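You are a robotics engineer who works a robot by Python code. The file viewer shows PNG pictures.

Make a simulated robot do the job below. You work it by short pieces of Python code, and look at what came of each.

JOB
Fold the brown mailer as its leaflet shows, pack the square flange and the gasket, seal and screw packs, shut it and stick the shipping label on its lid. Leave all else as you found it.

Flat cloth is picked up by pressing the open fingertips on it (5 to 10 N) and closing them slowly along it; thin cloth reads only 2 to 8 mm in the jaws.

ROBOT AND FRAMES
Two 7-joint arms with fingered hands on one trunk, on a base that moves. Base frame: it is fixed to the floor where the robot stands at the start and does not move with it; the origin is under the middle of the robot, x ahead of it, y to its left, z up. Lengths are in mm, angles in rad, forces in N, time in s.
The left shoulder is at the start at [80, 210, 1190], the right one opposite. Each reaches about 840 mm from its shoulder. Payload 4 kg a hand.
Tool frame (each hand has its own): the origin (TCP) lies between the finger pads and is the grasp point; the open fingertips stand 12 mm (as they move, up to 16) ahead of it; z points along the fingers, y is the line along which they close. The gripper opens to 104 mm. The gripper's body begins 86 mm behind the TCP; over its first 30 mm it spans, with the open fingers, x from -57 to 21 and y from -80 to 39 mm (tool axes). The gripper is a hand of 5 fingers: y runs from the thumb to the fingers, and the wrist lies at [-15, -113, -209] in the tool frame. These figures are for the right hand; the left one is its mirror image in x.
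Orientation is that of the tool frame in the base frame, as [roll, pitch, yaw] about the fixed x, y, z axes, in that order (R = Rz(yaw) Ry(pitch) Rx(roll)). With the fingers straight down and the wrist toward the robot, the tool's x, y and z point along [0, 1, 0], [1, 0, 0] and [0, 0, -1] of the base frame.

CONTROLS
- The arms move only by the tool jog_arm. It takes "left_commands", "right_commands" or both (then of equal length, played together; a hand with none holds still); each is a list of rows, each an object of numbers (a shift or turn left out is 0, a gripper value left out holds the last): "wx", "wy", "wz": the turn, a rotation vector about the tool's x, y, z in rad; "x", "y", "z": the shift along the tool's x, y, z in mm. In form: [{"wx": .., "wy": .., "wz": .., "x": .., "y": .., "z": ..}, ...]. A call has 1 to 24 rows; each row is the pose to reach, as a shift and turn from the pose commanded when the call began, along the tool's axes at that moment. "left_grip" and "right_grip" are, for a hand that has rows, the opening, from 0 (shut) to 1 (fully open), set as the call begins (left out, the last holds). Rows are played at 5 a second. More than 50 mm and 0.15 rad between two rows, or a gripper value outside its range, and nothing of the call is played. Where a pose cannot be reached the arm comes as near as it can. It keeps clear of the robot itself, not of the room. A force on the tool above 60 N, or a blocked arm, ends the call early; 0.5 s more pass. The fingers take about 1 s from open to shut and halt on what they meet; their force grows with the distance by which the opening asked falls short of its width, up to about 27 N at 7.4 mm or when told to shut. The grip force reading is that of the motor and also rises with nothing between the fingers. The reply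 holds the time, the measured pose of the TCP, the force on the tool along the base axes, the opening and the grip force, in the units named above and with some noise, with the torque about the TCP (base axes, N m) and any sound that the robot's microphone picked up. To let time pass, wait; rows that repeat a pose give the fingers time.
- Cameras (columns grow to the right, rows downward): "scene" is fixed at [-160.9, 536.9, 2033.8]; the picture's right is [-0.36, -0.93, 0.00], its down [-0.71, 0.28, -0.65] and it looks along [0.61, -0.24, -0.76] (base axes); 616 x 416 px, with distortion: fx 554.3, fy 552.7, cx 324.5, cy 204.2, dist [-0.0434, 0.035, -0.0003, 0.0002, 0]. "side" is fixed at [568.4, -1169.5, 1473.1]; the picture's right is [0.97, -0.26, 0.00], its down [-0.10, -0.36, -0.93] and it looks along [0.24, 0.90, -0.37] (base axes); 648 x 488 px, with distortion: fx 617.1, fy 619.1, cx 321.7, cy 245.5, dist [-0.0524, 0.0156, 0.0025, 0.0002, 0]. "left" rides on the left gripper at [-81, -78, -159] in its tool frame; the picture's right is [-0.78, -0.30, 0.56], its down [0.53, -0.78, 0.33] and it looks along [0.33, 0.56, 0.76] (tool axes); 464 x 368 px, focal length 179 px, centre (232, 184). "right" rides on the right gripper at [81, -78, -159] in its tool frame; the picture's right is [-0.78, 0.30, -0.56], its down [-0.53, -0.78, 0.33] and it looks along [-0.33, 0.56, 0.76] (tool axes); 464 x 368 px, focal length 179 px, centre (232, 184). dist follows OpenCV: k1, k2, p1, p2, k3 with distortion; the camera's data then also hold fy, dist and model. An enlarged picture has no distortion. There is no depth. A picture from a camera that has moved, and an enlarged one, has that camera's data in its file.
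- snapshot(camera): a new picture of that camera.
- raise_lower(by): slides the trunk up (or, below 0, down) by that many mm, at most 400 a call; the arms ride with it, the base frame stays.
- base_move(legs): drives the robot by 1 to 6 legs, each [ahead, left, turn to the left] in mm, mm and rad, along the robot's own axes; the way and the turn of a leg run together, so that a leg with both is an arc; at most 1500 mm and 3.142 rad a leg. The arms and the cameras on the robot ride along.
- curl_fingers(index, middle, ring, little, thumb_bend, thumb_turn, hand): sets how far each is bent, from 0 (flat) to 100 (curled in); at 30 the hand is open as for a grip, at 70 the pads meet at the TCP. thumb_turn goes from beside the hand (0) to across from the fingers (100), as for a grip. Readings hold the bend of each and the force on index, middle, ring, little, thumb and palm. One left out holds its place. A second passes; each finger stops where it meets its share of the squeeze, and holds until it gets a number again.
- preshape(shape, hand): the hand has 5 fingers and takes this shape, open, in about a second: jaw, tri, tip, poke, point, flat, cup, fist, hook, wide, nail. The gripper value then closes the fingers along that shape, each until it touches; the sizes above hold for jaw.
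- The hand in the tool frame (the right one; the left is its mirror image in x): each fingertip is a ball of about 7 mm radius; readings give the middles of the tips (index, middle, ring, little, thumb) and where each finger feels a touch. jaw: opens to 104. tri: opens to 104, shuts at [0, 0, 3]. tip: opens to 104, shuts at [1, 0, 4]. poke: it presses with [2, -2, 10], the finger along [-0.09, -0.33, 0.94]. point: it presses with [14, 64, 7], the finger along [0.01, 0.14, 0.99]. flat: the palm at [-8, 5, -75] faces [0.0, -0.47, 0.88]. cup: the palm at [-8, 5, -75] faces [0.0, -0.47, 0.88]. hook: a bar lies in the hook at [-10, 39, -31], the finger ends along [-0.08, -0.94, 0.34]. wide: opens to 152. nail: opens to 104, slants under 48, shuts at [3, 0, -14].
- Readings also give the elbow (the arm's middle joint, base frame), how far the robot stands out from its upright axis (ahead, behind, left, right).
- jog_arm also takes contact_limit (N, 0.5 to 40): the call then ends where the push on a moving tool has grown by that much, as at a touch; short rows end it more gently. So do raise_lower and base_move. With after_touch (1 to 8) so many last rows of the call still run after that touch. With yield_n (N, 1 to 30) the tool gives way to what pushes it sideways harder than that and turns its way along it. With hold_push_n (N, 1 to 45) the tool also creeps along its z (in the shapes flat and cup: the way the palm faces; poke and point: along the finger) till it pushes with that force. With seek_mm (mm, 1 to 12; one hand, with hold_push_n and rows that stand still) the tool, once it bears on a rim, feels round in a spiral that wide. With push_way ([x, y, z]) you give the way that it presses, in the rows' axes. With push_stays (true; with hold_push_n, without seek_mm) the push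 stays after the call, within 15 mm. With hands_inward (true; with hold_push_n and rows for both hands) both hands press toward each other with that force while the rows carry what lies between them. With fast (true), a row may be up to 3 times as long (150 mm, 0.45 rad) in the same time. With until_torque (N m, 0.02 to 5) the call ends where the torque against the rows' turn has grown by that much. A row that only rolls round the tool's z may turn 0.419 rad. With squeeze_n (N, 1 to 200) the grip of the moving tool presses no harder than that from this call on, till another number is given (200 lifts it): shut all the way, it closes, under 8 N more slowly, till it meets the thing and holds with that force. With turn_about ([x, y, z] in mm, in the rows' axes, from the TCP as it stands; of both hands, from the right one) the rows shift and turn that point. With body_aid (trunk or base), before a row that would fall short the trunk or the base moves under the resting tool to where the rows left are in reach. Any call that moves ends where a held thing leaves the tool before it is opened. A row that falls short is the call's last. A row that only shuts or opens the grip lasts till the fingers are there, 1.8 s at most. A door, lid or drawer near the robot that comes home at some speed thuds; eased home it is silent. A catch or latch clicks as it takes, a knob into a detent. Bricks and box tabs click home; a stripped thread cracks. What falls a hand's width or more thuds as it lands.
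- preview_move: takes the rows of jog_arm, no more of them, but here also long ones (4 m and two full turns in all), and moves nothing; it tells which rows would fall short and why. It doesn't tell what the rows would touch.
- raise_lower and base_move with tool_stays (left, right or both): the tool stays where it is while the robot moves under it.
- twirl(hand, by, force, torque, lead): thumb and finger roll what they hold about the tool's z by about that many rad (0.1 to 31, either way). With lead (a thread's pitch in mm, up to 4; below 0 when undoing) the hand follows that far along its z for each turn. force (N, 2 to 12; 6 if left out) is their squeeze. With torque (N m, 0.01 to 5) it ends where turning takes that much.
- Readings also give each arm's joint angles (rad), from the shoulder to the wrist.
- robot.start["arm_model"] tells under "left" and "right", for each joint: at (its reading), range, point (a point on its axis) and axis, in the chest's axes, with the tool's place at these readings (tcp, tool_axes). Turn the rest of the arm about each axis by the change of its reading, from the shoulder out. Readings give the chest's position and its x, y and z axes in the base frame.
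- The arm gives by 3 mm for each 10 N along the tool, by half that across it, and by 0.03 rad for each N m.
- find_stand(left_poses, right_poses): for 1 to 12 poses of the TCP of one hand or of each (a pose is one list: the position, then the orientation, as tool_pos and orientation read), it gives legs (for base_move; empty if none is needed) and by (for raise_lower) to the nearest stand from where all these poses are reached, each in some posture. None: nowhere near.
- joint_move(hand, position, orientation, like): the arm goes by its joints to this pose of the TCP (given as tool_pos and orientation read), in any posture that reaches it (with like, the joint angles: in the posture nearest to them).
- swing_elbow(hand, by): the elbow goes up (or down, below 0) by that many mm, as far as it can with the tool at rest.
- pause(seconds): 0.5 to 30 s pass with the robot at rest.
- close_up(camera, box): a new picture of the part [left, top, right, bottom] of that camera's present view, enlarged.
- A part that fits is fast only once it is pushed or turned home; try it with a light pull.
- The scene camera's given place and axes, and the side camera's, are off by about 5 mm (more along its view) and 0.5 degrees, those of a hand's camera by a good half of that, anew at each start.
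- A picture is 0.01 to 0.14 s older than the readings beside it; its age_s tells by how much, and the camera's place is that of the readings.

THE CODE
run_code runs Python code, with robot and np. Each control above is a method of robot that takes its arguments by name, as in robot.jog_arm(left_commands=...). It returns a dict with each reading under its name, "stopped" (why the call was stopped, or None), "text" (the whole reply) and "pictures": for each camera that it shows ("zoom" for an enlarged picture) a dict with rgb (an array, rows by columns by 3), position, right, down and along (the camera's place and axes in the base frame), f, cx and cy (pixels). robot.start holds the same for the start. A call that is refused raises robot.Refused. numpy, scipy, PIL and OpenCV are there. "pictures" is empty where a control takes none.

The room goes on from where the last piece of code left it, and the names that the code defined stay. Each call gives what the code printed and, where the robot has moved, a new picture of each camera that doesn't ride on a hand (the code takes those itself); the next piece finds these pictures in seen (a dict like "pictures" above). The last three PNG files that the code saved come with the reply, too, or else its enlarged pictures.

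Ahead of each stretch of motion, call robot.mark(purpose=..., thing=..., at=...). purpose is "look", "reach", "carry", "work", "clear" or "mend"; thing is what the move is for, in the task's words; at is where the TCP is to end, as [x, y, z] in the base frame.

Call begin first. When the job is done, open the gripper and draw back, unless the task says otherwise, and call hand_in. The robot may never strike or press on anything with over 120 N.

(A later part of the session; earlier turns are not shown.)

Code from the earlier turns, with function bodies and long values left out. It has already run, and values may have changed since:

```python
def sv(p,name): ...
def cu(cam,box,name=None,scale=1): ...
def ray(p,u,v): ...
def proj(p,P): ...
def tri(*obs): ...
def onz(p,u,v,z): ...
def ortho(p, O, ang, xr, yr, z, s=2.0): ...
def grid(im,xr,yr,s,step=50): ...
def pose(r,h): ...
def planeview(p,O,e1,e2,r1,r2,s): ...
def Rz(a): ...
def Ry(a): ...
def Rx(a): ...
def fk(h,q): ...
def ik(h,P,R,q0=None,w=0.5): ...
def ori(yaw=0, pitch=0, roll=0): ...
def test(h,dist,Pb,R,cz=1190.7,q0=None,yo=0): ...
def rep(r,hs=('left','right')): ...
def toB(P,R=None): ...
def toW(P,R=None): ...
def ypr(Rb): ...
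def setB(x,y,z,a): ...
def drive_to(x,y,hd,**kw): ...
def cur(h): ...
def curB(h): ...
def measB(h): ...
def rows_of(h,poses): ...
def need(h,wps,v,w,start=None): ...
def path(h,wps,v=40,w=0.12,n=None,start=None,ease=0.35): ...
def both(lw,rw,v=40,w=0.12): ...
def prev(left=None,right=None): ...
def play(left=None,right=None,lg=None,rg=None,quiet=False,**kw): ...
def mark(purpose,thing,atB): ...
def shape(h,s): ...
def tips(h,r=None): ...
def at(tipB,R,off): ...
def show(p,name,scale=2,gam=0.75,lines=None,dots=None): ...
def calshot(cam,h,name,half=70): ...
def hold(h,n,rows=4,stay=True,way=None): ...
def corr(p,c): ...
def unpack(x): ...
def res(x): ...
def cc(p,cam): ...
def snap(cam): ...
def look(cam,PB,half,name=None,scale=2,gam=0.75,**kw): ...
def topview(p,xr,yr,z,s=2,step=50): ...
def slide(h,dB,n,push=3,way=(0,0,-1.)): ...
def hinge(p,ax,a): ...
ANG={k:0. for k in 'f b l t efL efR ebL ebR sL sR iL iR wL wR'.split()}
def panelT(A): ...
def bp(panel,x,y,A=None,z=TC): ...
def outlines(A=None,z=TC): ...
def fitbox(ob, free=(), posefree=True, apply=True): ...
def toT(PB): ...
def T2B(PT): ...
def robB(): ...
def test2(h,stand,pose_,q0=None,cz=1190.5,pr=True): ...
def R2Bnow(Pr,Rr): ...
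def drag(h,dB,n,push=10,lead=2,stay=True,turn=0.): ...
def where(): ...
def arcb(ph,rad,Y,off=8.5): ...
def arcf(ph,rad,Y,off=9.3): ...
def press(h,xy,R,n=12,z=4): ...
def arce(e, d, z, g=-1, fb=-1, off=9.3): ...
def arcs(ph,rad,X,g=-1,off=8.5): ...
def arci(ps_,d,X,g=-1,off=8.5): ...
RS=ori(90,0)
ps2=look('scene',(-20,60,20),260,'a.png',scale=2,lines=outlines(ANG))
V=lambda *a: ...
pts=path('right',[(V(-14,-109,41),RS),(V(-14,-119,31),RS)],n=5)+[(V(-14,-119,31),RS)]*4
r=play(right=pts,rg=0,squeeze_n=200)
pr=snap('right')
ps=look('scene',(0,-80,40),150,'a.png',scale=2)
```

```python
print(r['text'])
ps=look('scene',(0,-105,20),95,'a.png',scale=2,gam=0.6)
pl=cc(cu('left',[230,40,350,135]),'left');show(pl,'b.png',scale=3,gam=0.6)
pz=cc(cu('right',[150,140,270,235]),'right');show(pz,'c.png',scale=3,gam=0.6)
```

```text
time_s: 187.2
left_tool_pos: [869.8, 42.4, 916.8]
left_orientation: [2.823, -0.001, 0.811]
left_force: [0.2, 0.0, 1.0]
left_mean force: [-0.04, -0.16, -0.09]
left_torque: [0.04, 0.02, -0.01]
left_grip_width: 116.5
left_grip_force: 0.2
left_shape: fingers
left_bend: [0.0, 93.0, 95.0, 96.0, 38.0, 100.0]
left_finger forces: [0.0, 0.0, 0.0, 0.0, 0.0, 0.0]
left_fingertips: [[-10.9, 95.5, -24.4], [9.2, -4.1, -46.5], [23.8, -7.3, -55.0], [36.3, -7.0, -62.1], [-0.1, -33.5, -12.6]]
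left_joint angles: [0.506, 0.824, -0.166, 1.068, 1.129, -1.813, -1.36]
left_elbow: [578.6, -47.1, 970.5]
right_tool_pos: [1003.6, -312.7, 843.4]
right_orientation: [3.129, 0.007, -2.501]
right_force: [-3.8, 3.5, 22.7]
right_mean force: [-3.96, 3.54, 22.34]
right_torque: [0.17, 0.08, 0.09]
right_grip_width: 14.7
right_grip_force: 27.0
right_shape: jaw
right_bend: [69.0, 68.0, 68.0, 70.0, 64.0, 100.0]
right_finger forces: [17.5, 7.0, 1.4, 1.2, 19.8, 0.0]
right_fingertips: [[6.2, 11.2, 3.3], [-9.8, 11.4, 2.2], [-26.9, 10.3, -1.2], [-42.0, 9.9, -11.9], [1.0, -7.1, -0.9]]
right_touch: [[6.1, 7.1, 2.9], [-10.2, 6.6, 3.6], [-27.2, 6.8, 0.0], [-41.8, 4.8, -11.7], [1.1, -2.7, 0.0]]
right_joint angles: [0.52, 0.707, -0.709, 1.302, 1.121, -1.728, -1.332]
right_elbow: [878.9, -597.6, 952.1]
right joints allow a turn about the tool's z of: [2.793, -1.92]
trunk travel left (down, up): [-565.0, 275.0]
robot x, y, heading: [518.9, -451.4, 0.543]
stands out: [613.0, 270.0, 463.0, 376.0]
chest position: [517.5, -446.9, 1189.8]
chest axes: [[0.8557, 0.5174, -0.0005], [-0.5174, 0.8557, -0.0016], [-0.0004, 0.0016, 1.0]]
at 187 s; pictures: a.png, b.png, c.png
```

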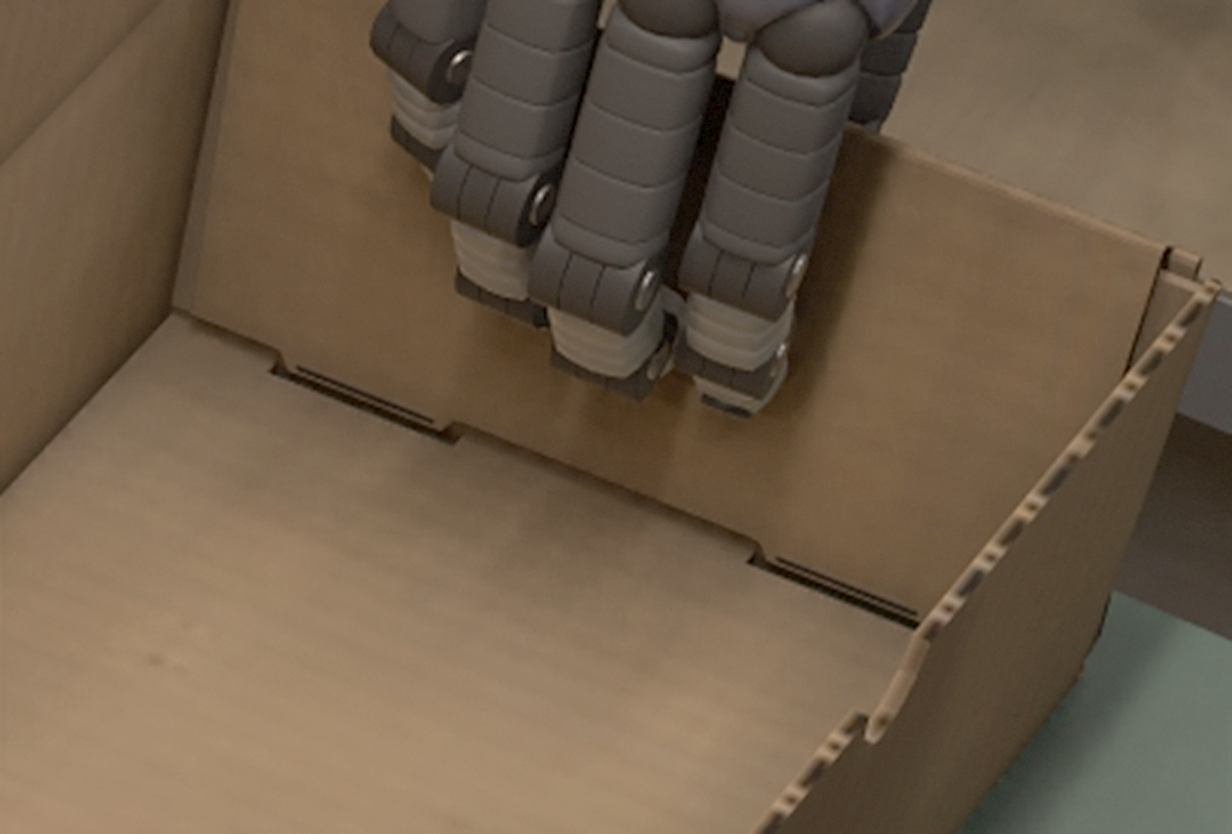

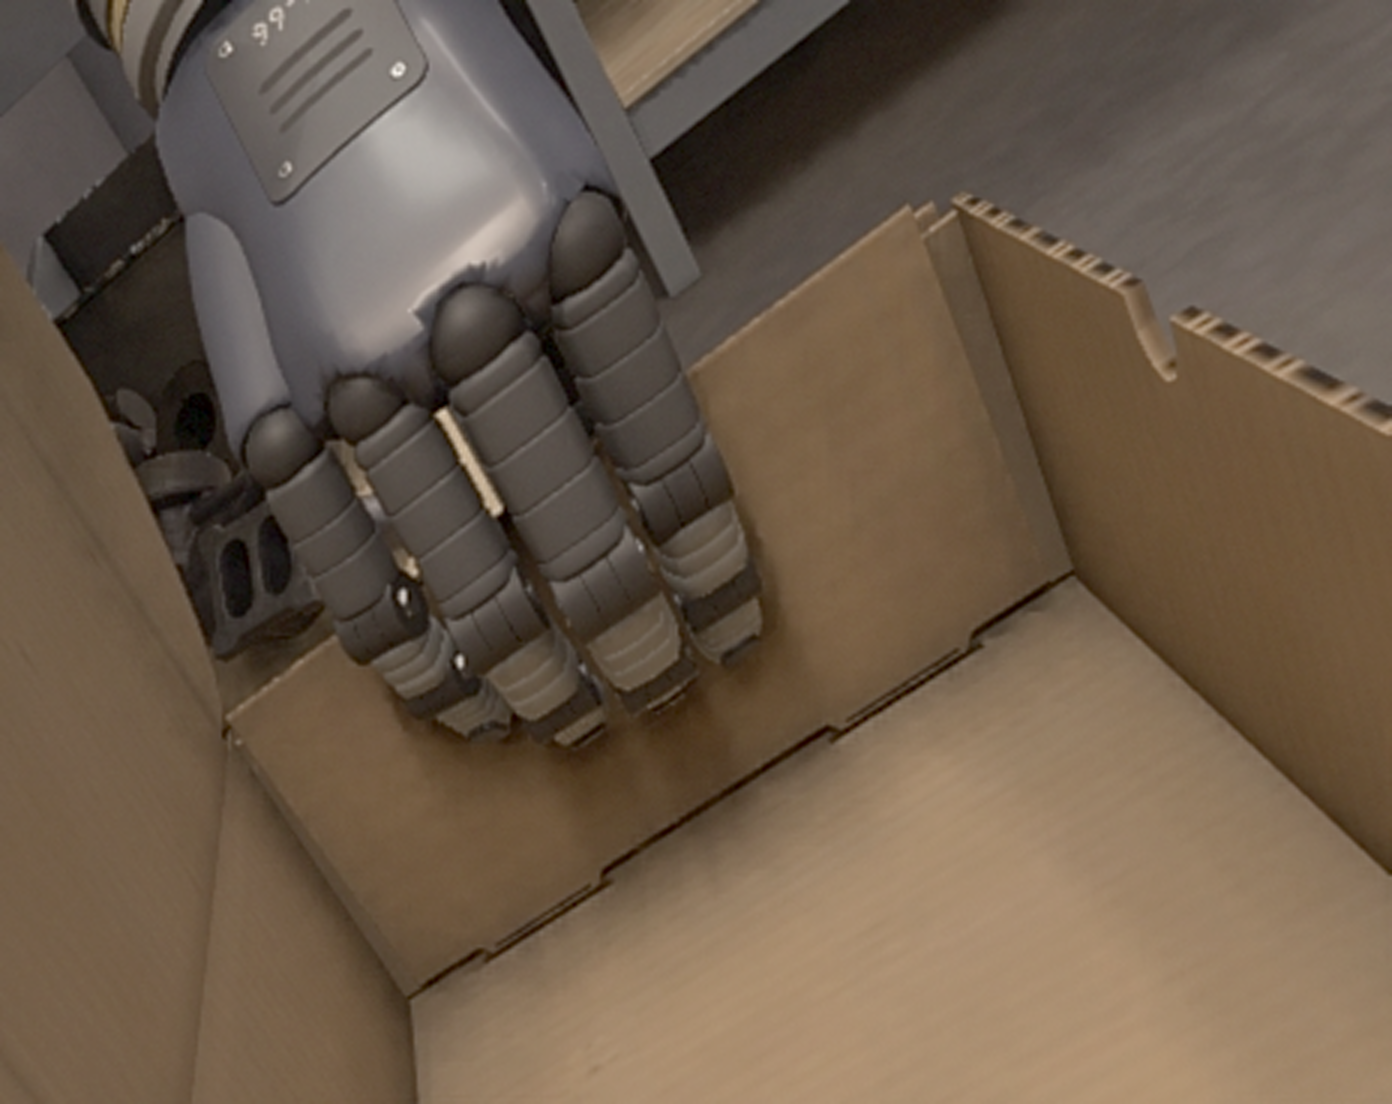

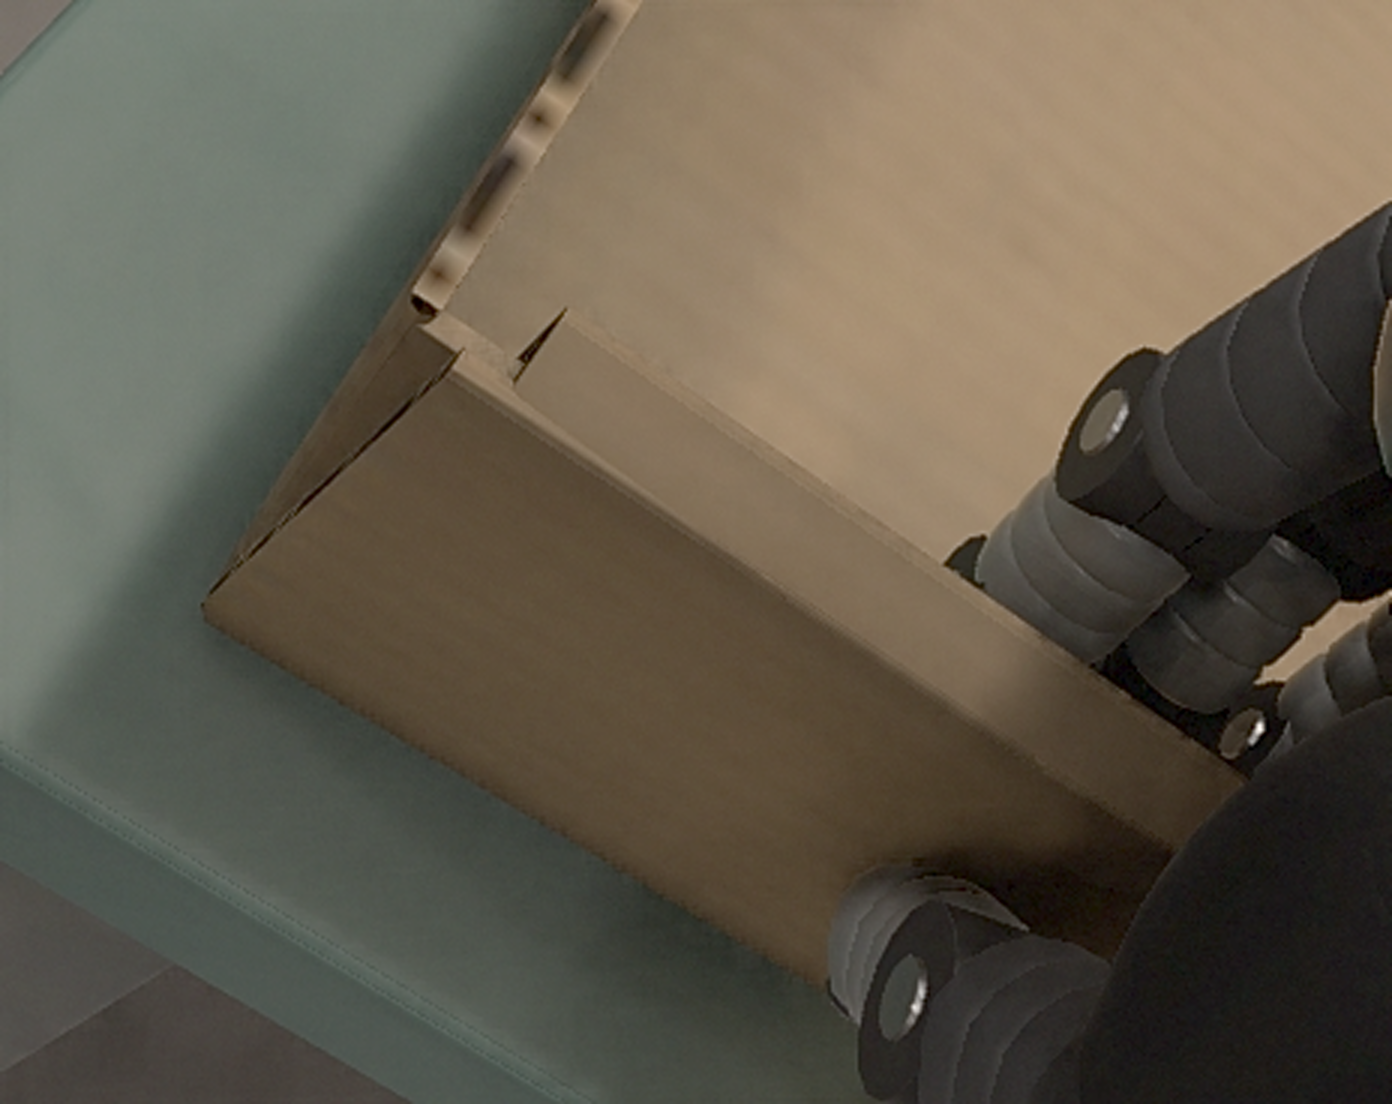

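```python
def T3(nm,*o):
    X,e=tri(*[(p,u/s,v/s) for p,s,u,v in o]);X=toB(X);print(nm,X.round(1),e);return X
A1=T3('inner top front',(ps,2,1165,250),(pl,3,910,207),(pz,3,565,312))
A2=T3('outer top front',(ps,2,1200,258),(pl,3,935,203),(pz,3,460,352))
A3=T3('inner bottom back',(ps,2,195,318),(pl,3,425,985))
A4=T3('notch',(ps,2,873,738),(pl,3,1170,378))
A5=T3('front top right',(ps,2,1213,285),(pl,3,958,200),(pz,3,425,300))
A6=T3('slot b inner back',(ps,2,270,371),(pl,3,484,961))
A7=T3('slot b inner front',(ps,2,453,444),(pl,3,611,883))
A8=T3('slot f inner back',(ps,2,748,561),(pl,3,834,742))
A9=T3('outer bottom front',(ps,2,1100,630),(pz,3,205,610))
ps2=look('scene',(-20,60,40),280,'a.png',scale=2)
pl2=snap('left');show(pl2,'b.png',scale=3)
pd=look('side',(0,0,60),300,'c.png',scale=2)
```

```text
inner top front [ -77.5 -111.6   83.3] [0.5, 0.3, 0.5]
outer top front [ -81.9 -116.8   79.6] [0.5, 0.6, 0.5]
inner bottom back [  71.  -105.2    6.5] [0.2, 0.2]
notch [-83.6   6.   79.9] [0.8, 0.8]
front top right [ -85.4 -113.9   78.2] [0.4, 0.3, 0.3]
slot b inner back [  56.2 -102.1    4.8] [0.1, 0.1]
slot b inner front [  24.5 -103.4    3.3] [0.1, 0.1]
slot f inner back [ -27.2 -102.1    3.9] [0.3, 0.3]
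outer bottom front [ -81.1 -111.7    8.7] [0.5, 0.5]
at 187 s; pictures: a.png, b.png, c.png
```

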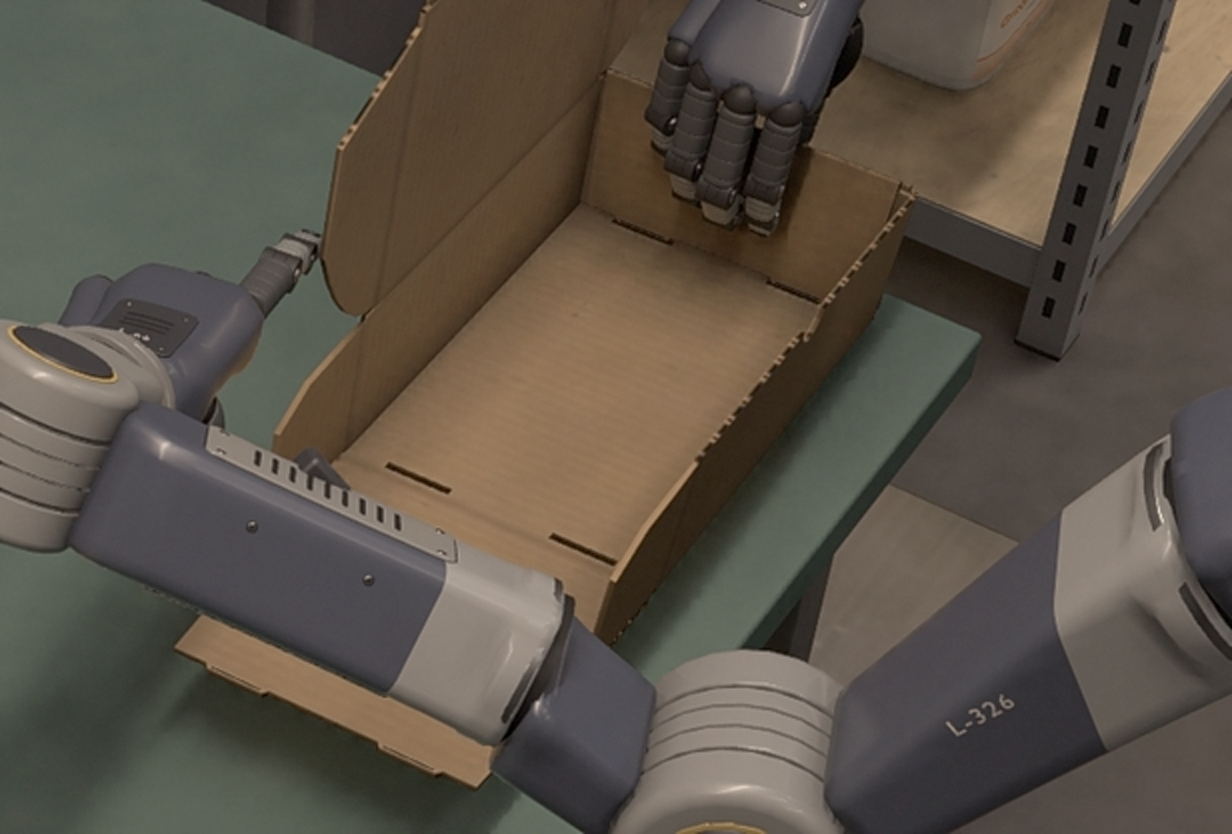

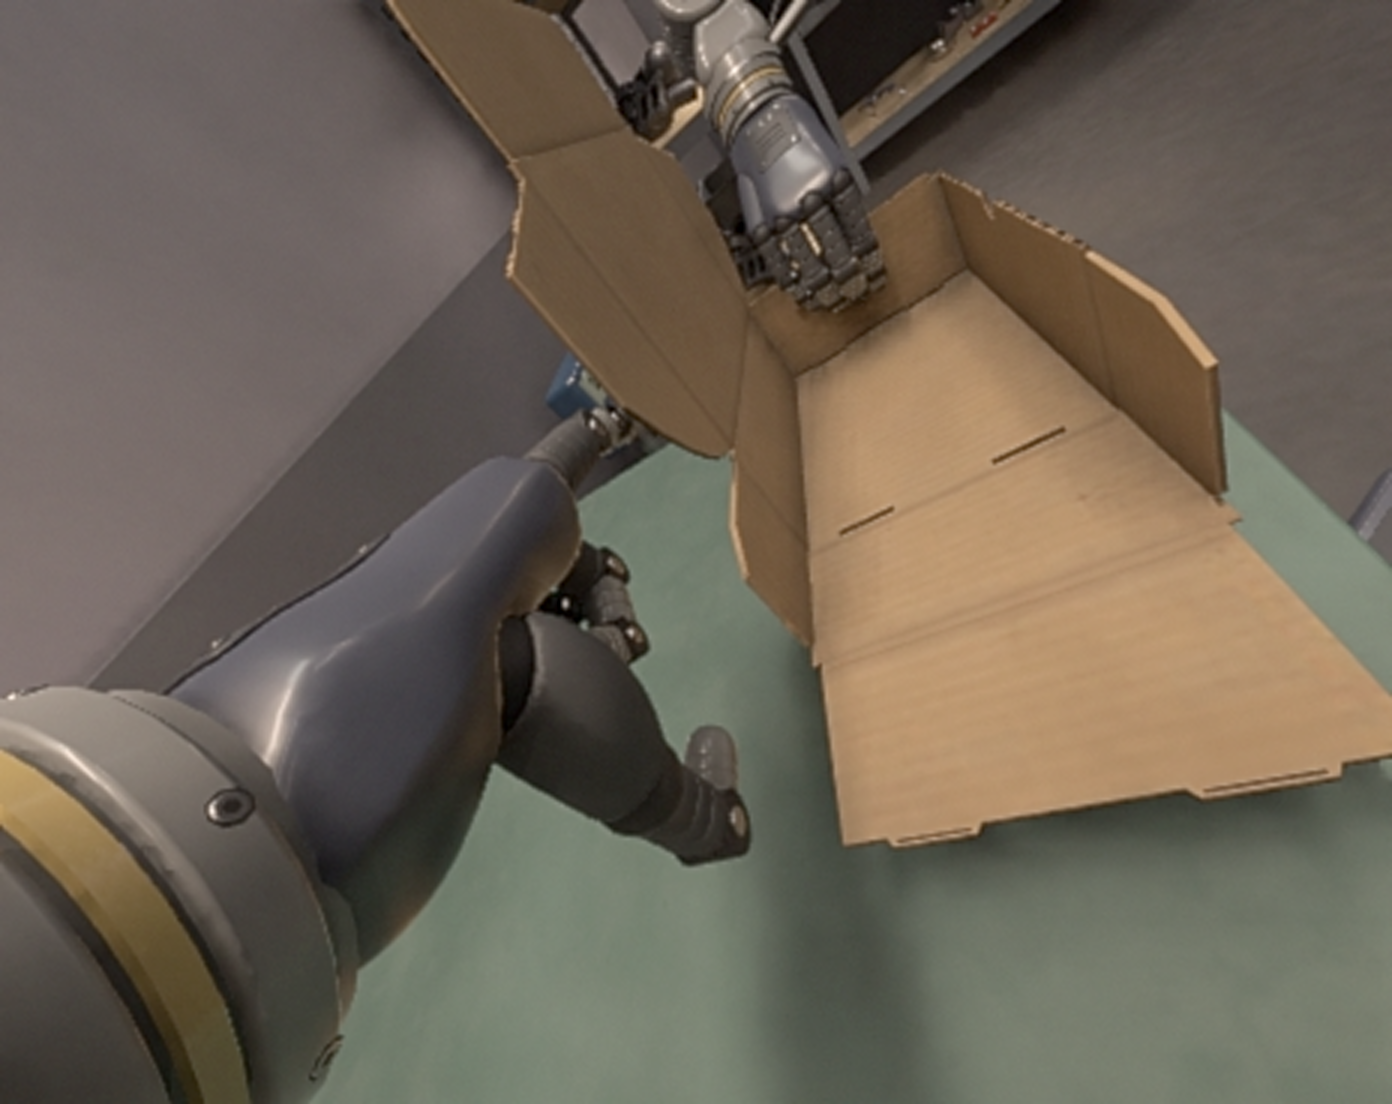

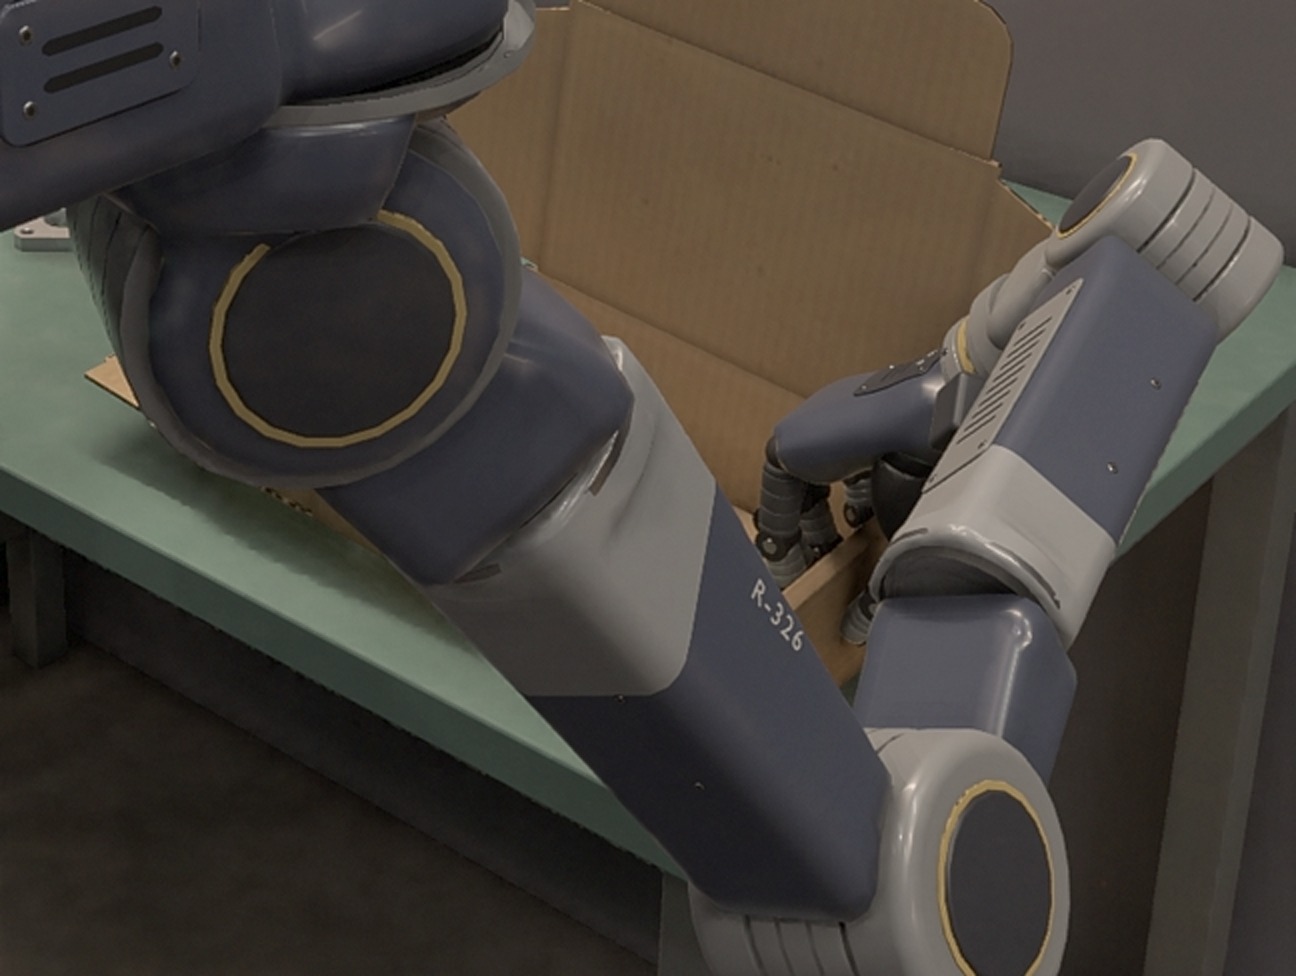

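```python
pz=look('right',(-76,-114,80),16,'c.png',scale=2.5,gam=0.6)
pl=look('left',(-42,-104,5),40,'b.png',scale=2.5,gam=0.6)
ps=look('scene',(42,-104,5),45,'a.png',scale=2,gam=0.6)
print([k for k in r.keys()])
```

```text
['stopped', 'text', 'time_s', 'left_tool_pos', 'left_orientation', 'left_force', 'left_mean force', 'left_torque', 'left_grip_width', 'left_grip_force', 'left_shape', 'left_bend', 'left_finger forces', 'left_fingertips', 'left_joint angles', 'left_elbow', 'right_tool_pos', 'right_orientation', 'right_force', 'right_mean force', 'right_torque', 'right_grip_width', 'right_grip_force', 'right_shape', 'right_bend', 'right_finger forces', 'right_fingertips', 'right_touch', 'right_joint angles', 'right_elbow', "right joints allow a turn about the tool's z of", 'trunk travel left (down, up)', 'robot x, y, heading', 'stands out', 'chest position', 'chest axes', 'pictures']
at 187 s; pictures: c.png, b.png, a.png
```

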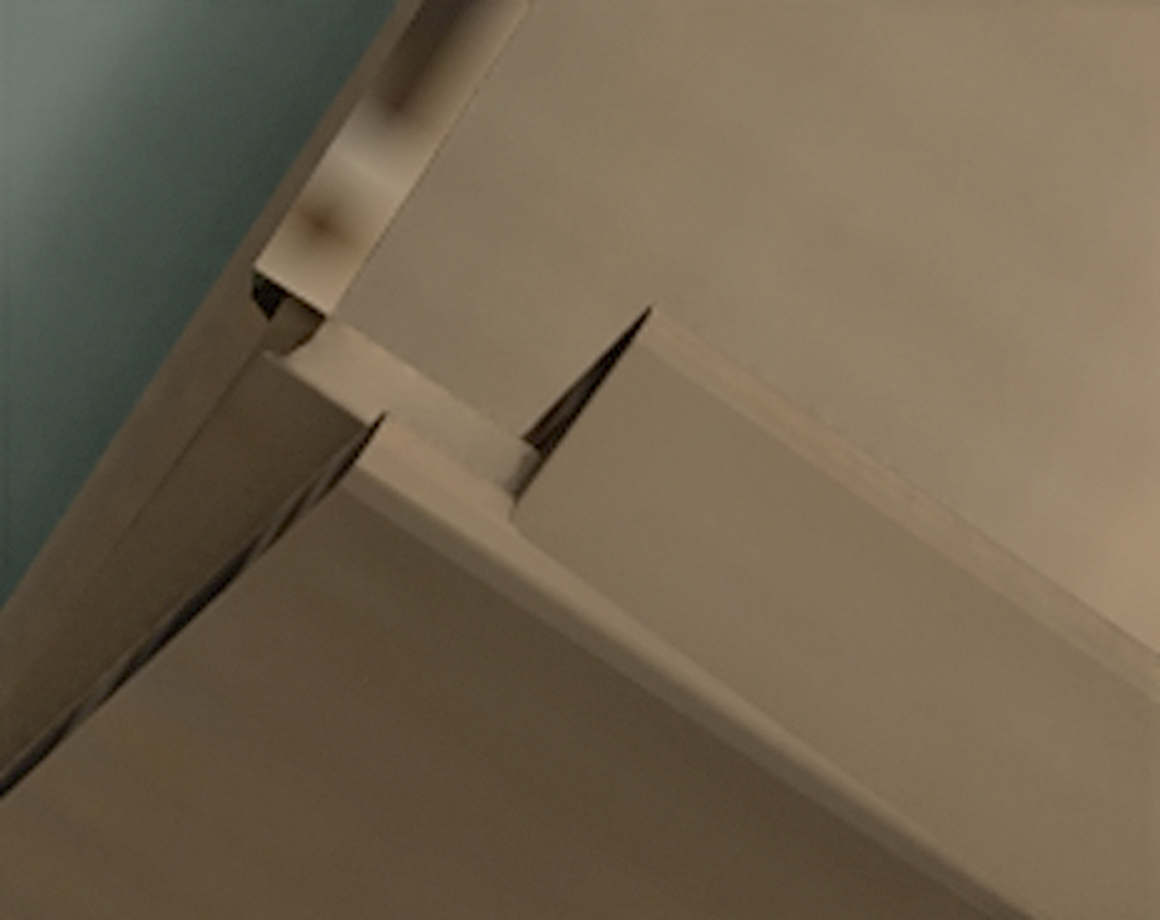

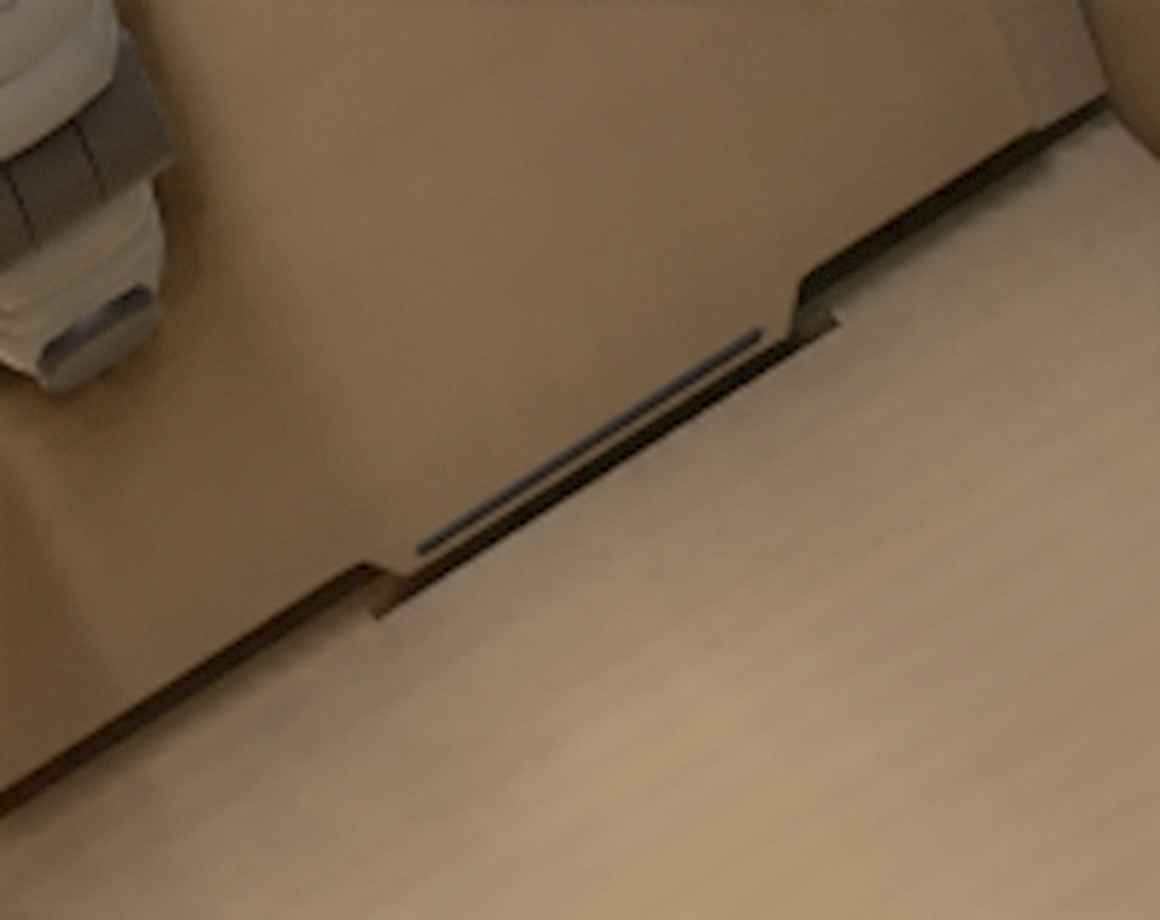

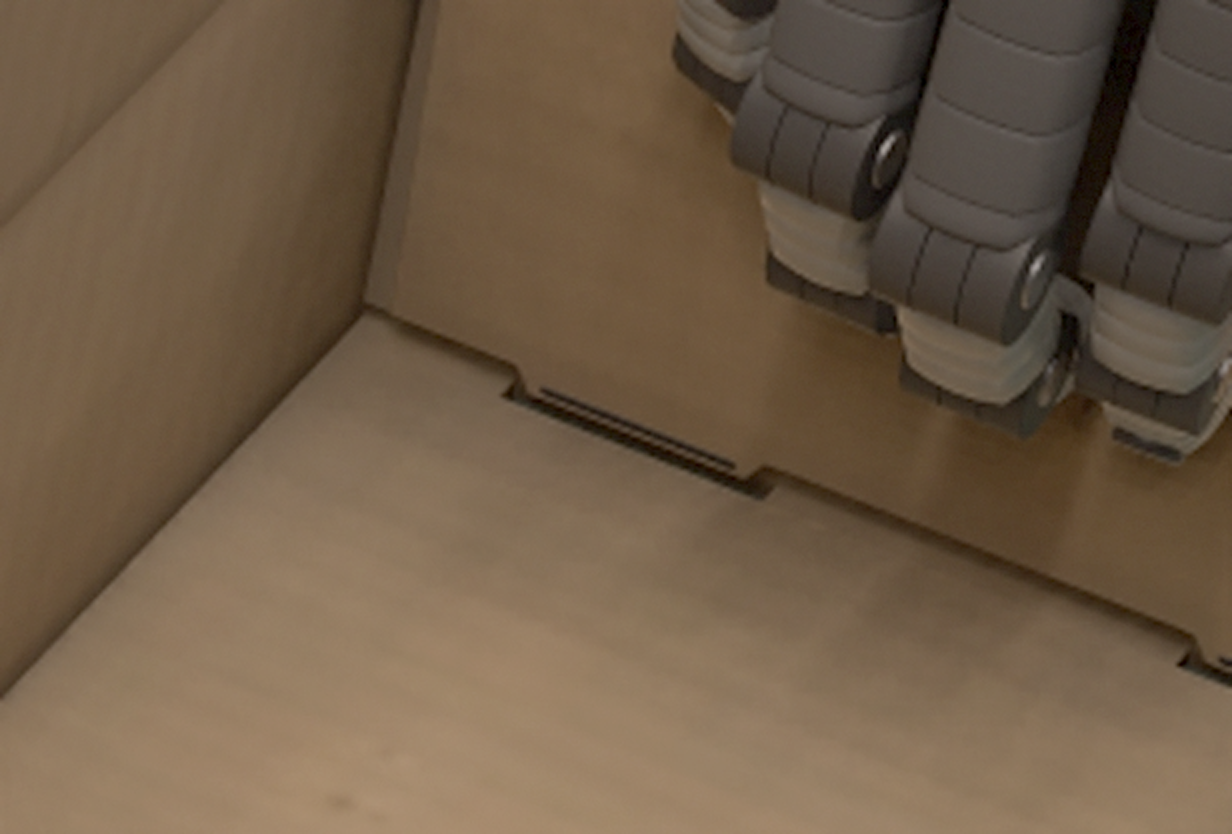

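```python
mark('work','right side wall of the mailer',(-14,-119,31))
r=robot.jog_arm(right_commands=[dict(x=0,y=0,z=0)]*5,right_grip=0,squeeze_n=6);rep(r,['right'])
print(r['text'].split('\n')[-3:],r.get('right_touch'))
pl=look('left',(-42,-104,5),40,'b.png',scale=2.5,gam=0.6)
ps=look('scene',(0,-105,30),120,'a.png',scale=2,gam=0.6)
```

```text
t 188.3 stopped: None
  right B [ -12.5 -115.8   33.1] ypr [90.2  0.1  0.2] F [-0.9  1.7  4. ] w 15.1 gf 6.6 ff [2.8, 0.7, 0.3, 0.9, 2.8, 0.0]
['stands out: [615.0, 270.0, 462.0, 376.0]', 'chest position: [520.2, -446.9, 1188.2]', 'chest axes: [[0.8558, 0.5173, -0.0026], [-0.5173, 0.8558, -0.0005], [0.0019, 0.0018, 1.0]]'] [[6.1, 5.3, 2.7], [-10.6, 5.2, 3.3], None, [-42.3, 4.9, -11.8], [0.6, -3.9, 0.7]]
at 188 s; pictures: scene, side, b.png, a.png
```

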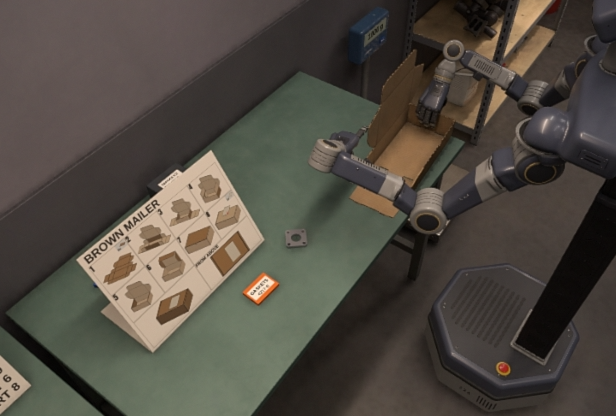

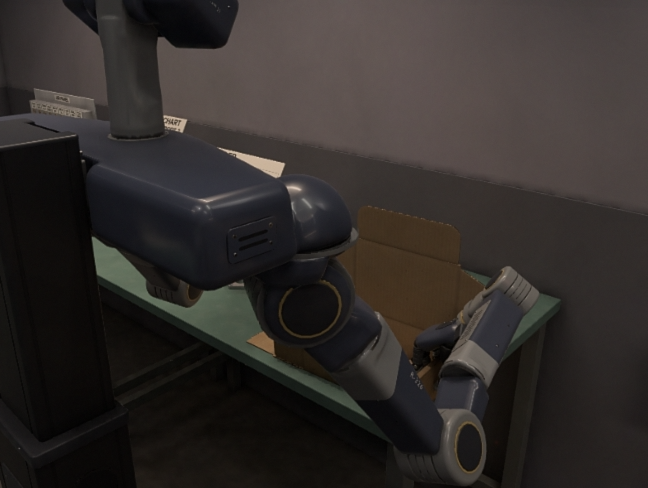

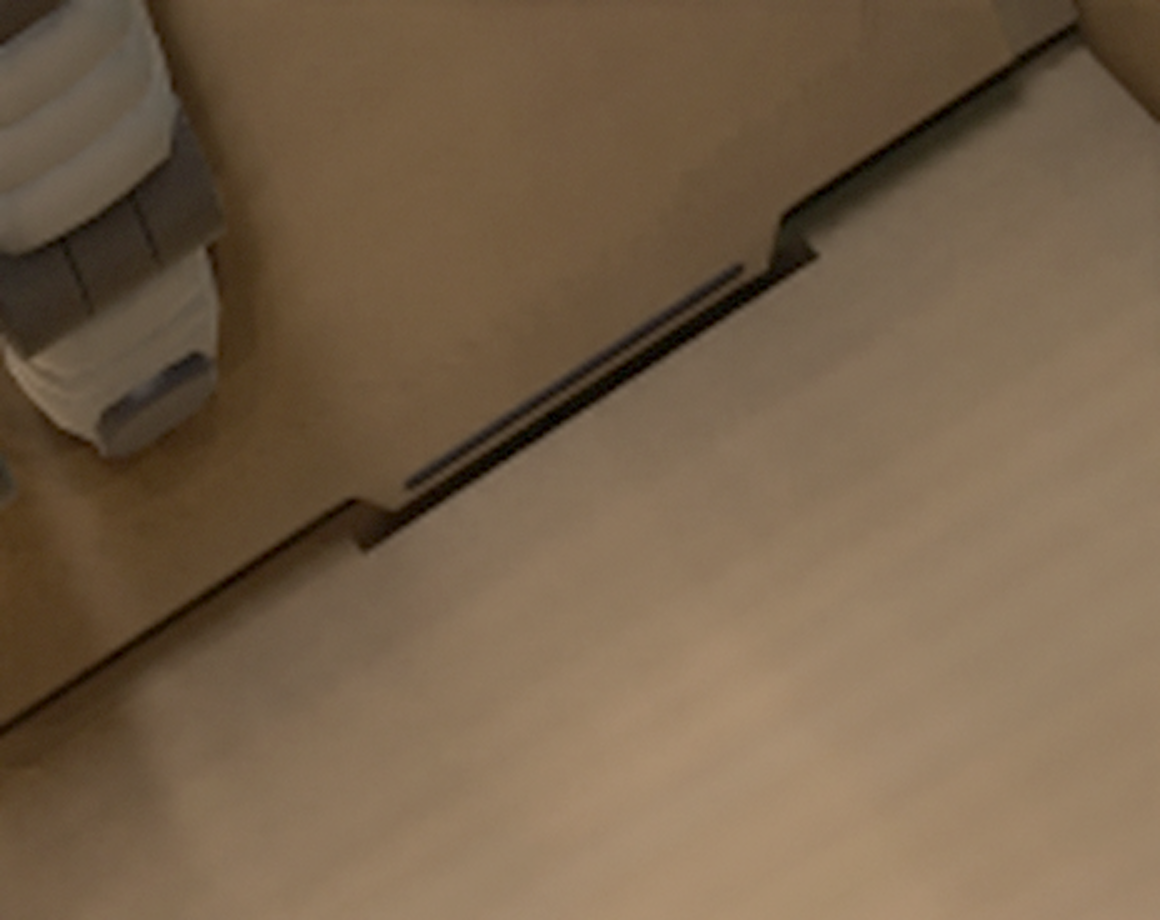

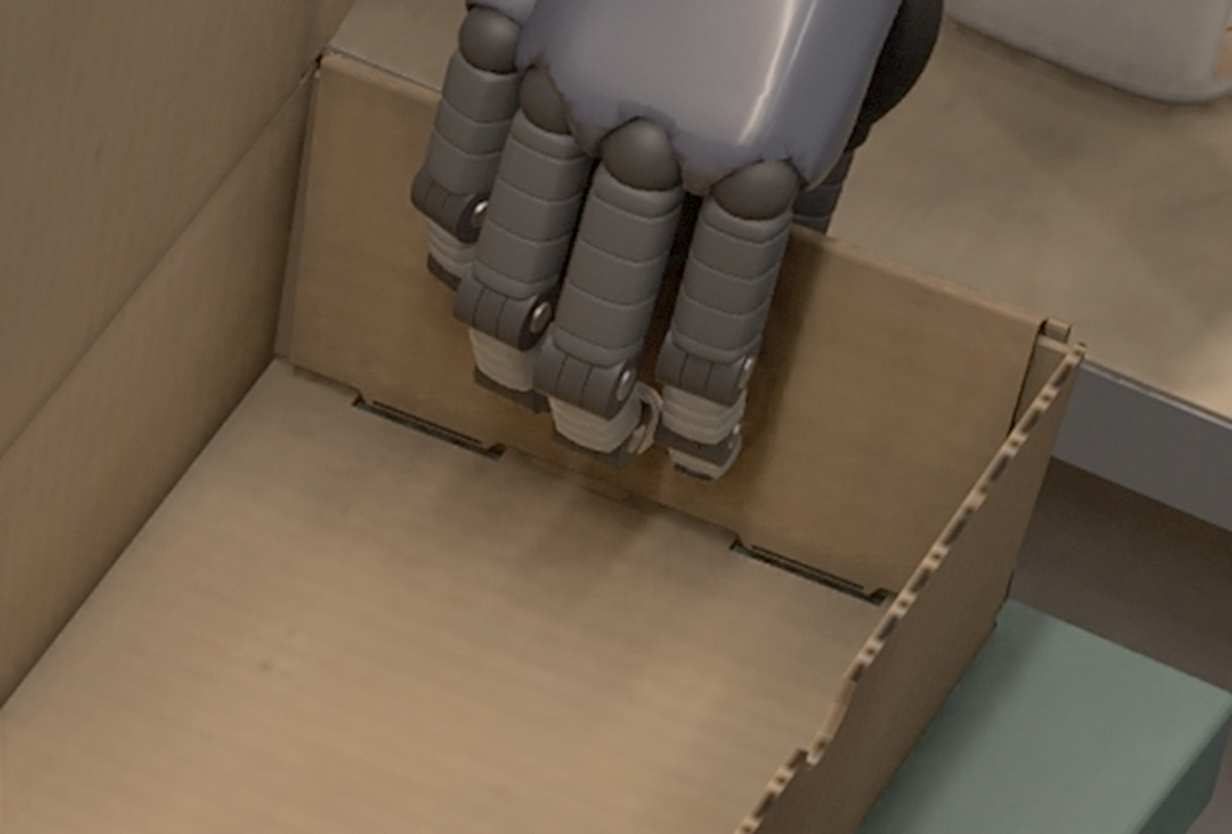

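```python
pl=look('left',(-42,-111,5),30,'b.png',scale=2.5,gam=0.55)
ps=look('scene',(-42,-111,5),30,'a.png',scale=2,gam=0.55)
pz=look('right',(-76,-120,80),16,'c.png',scale=2.5,gam=0.6)
print(toB(np.array(pl['position'])),toB(np.array(ps['position'])),pl['f'],ps['f'])
```

```text
[-12.16 353.85 244.27] [-446.55 1258.52 1235.06] 2866.4 8259.0
at 188 s; pictures: b.png, a.png, c.png
```

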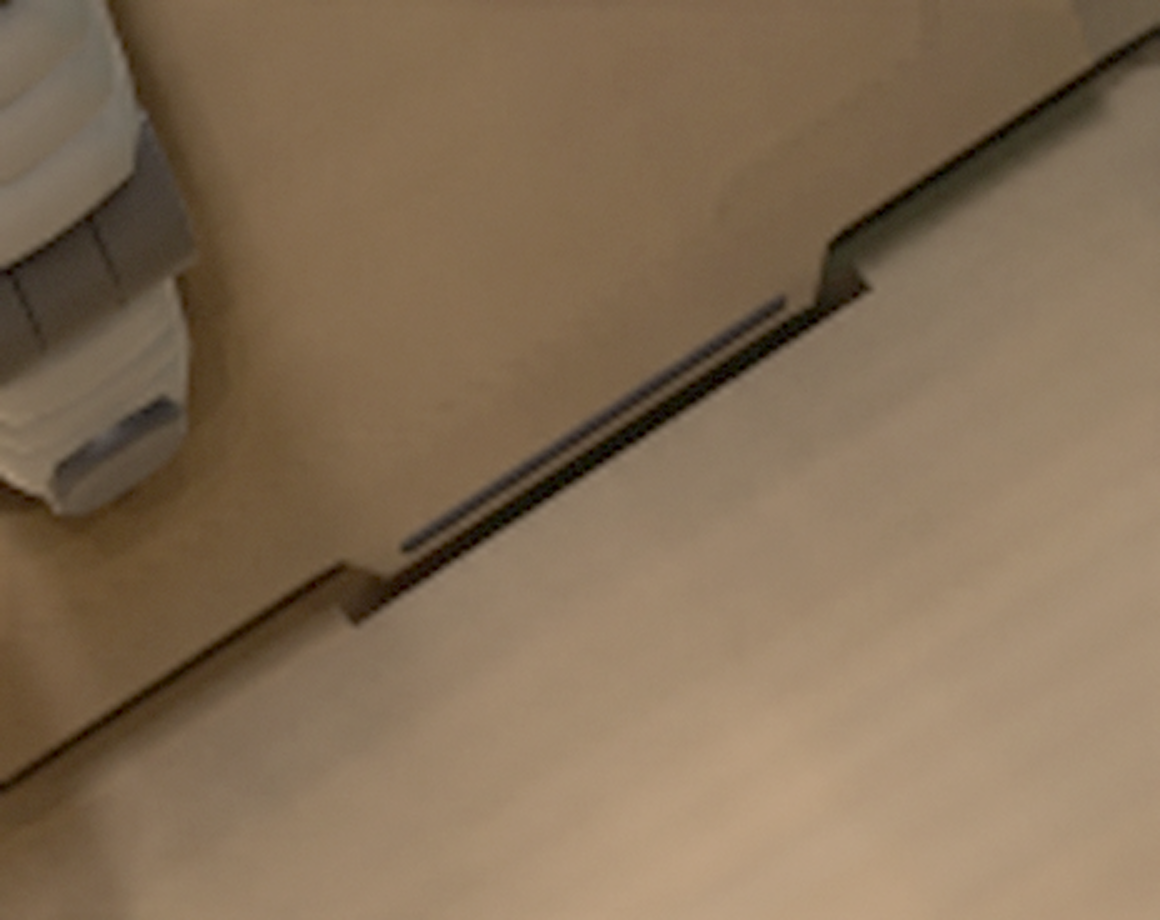

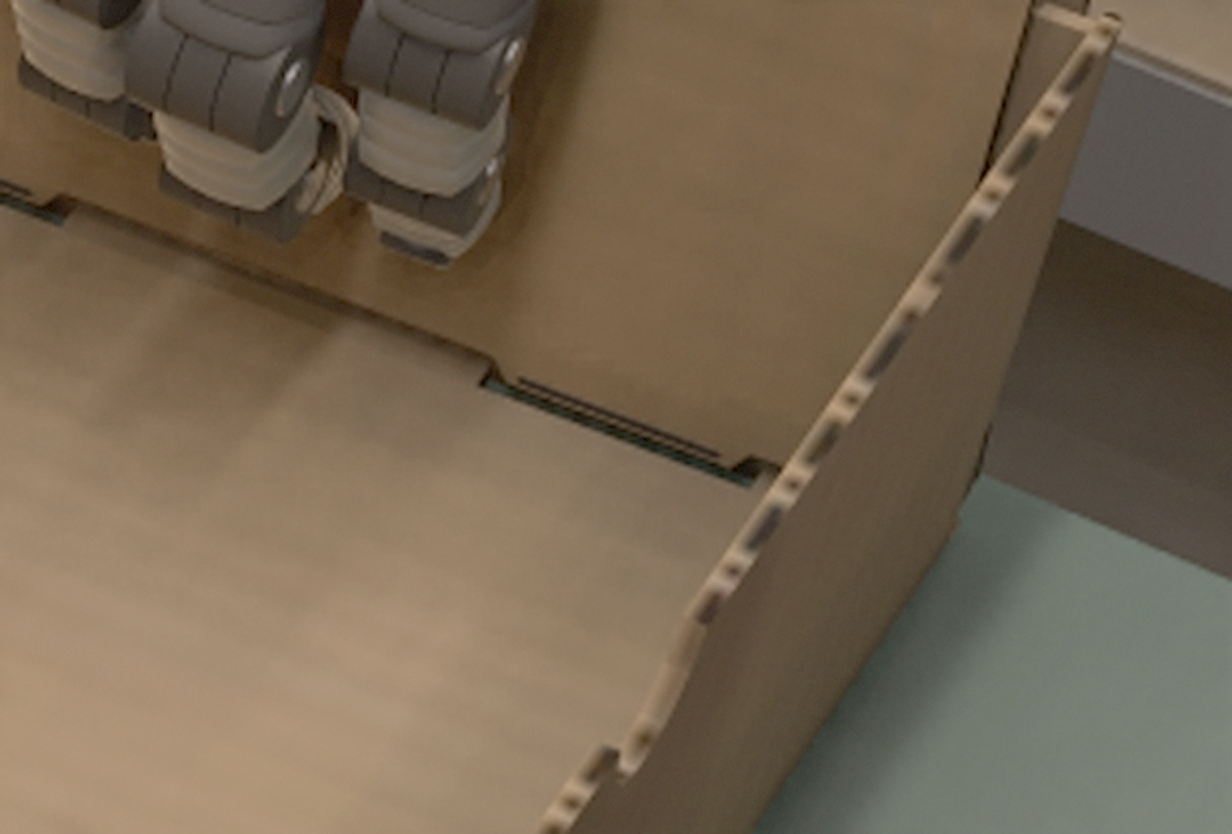

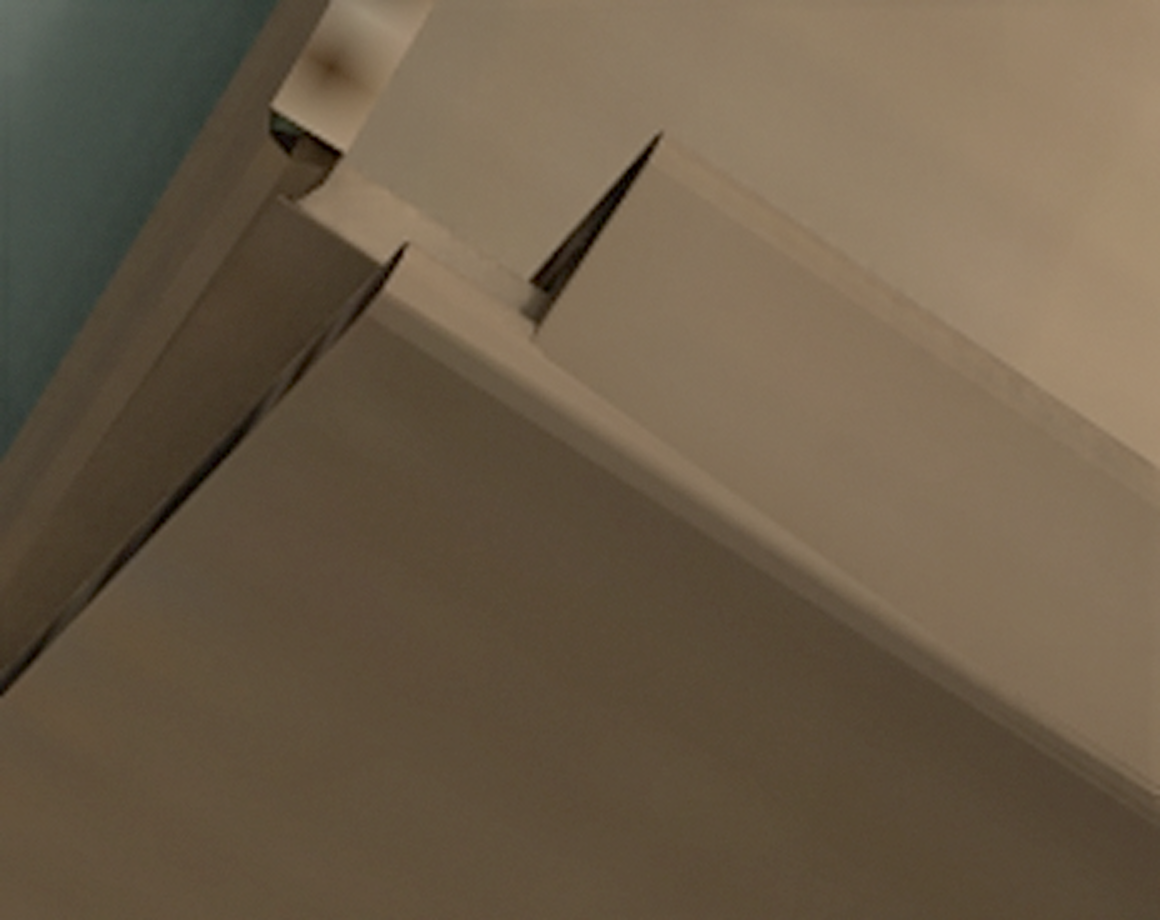

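```python
T3('slot back',(pl,2.5,357,626),(ps,2,478,386));T3('slot front',(pl,2.5,872,290),(ps,2,750,488))
T3('caps back',(pl,2.5,403,549),(ps,2,519,380));T3('caps front',(pl,2.5,785,299),(ps,2,718,457))
T3('tab back',(pl,2.5,385,578),(ps,2,499,379));T3('tab front',(pl,2.5,815,305),(ps,2,730,470))
T3('panel back',(pl,2.5,343,562),(ps,2,492,358));T3('panel front',(pl,2.5,830,243),(ps,2,750,456))
T3('strip corner',(pz,2.5,661,131),(ps,2,1035,-20));T3('front top',(pz,2.5,343,153),(ps,2,1098,12))
ps2=look('scene',(-20,60,40),280,'a.png',scale=2,lines=outlines(ANG))
pl2=snap('left');show(pl2,'b.png',scale=3,lines=outlines(ANG))
```

```text
slot back [ -27.6 -109.5    4.6] [0.0, 0.0]
slot front [ -60.  -110.3    4.4] [0.0, 0.0]
caps back [ -31.8 -110.4    6.9] [0.0, 0.0]
caps front [ -55.7 -110.2    7.1] [0.1, 0.1]
tab back [ -30.  -109.4    6.6] [0.2, 0.2]
tab front [ -57.1 -111.1    5.2] [0.1, 0.1]
panel back [ -28.4 -110.     8.6] [0.1, 0.1]
panel front [ -59.1 -110.9    8.3] [0.0, 0.0]
strip corner [ -78.6 -111.9   84. ] [0.7, 0.7]
front top [ -85.1 -115.7   79.8] [0.8, 0.8]
at 188 s; pictures: a.png, b.png
```

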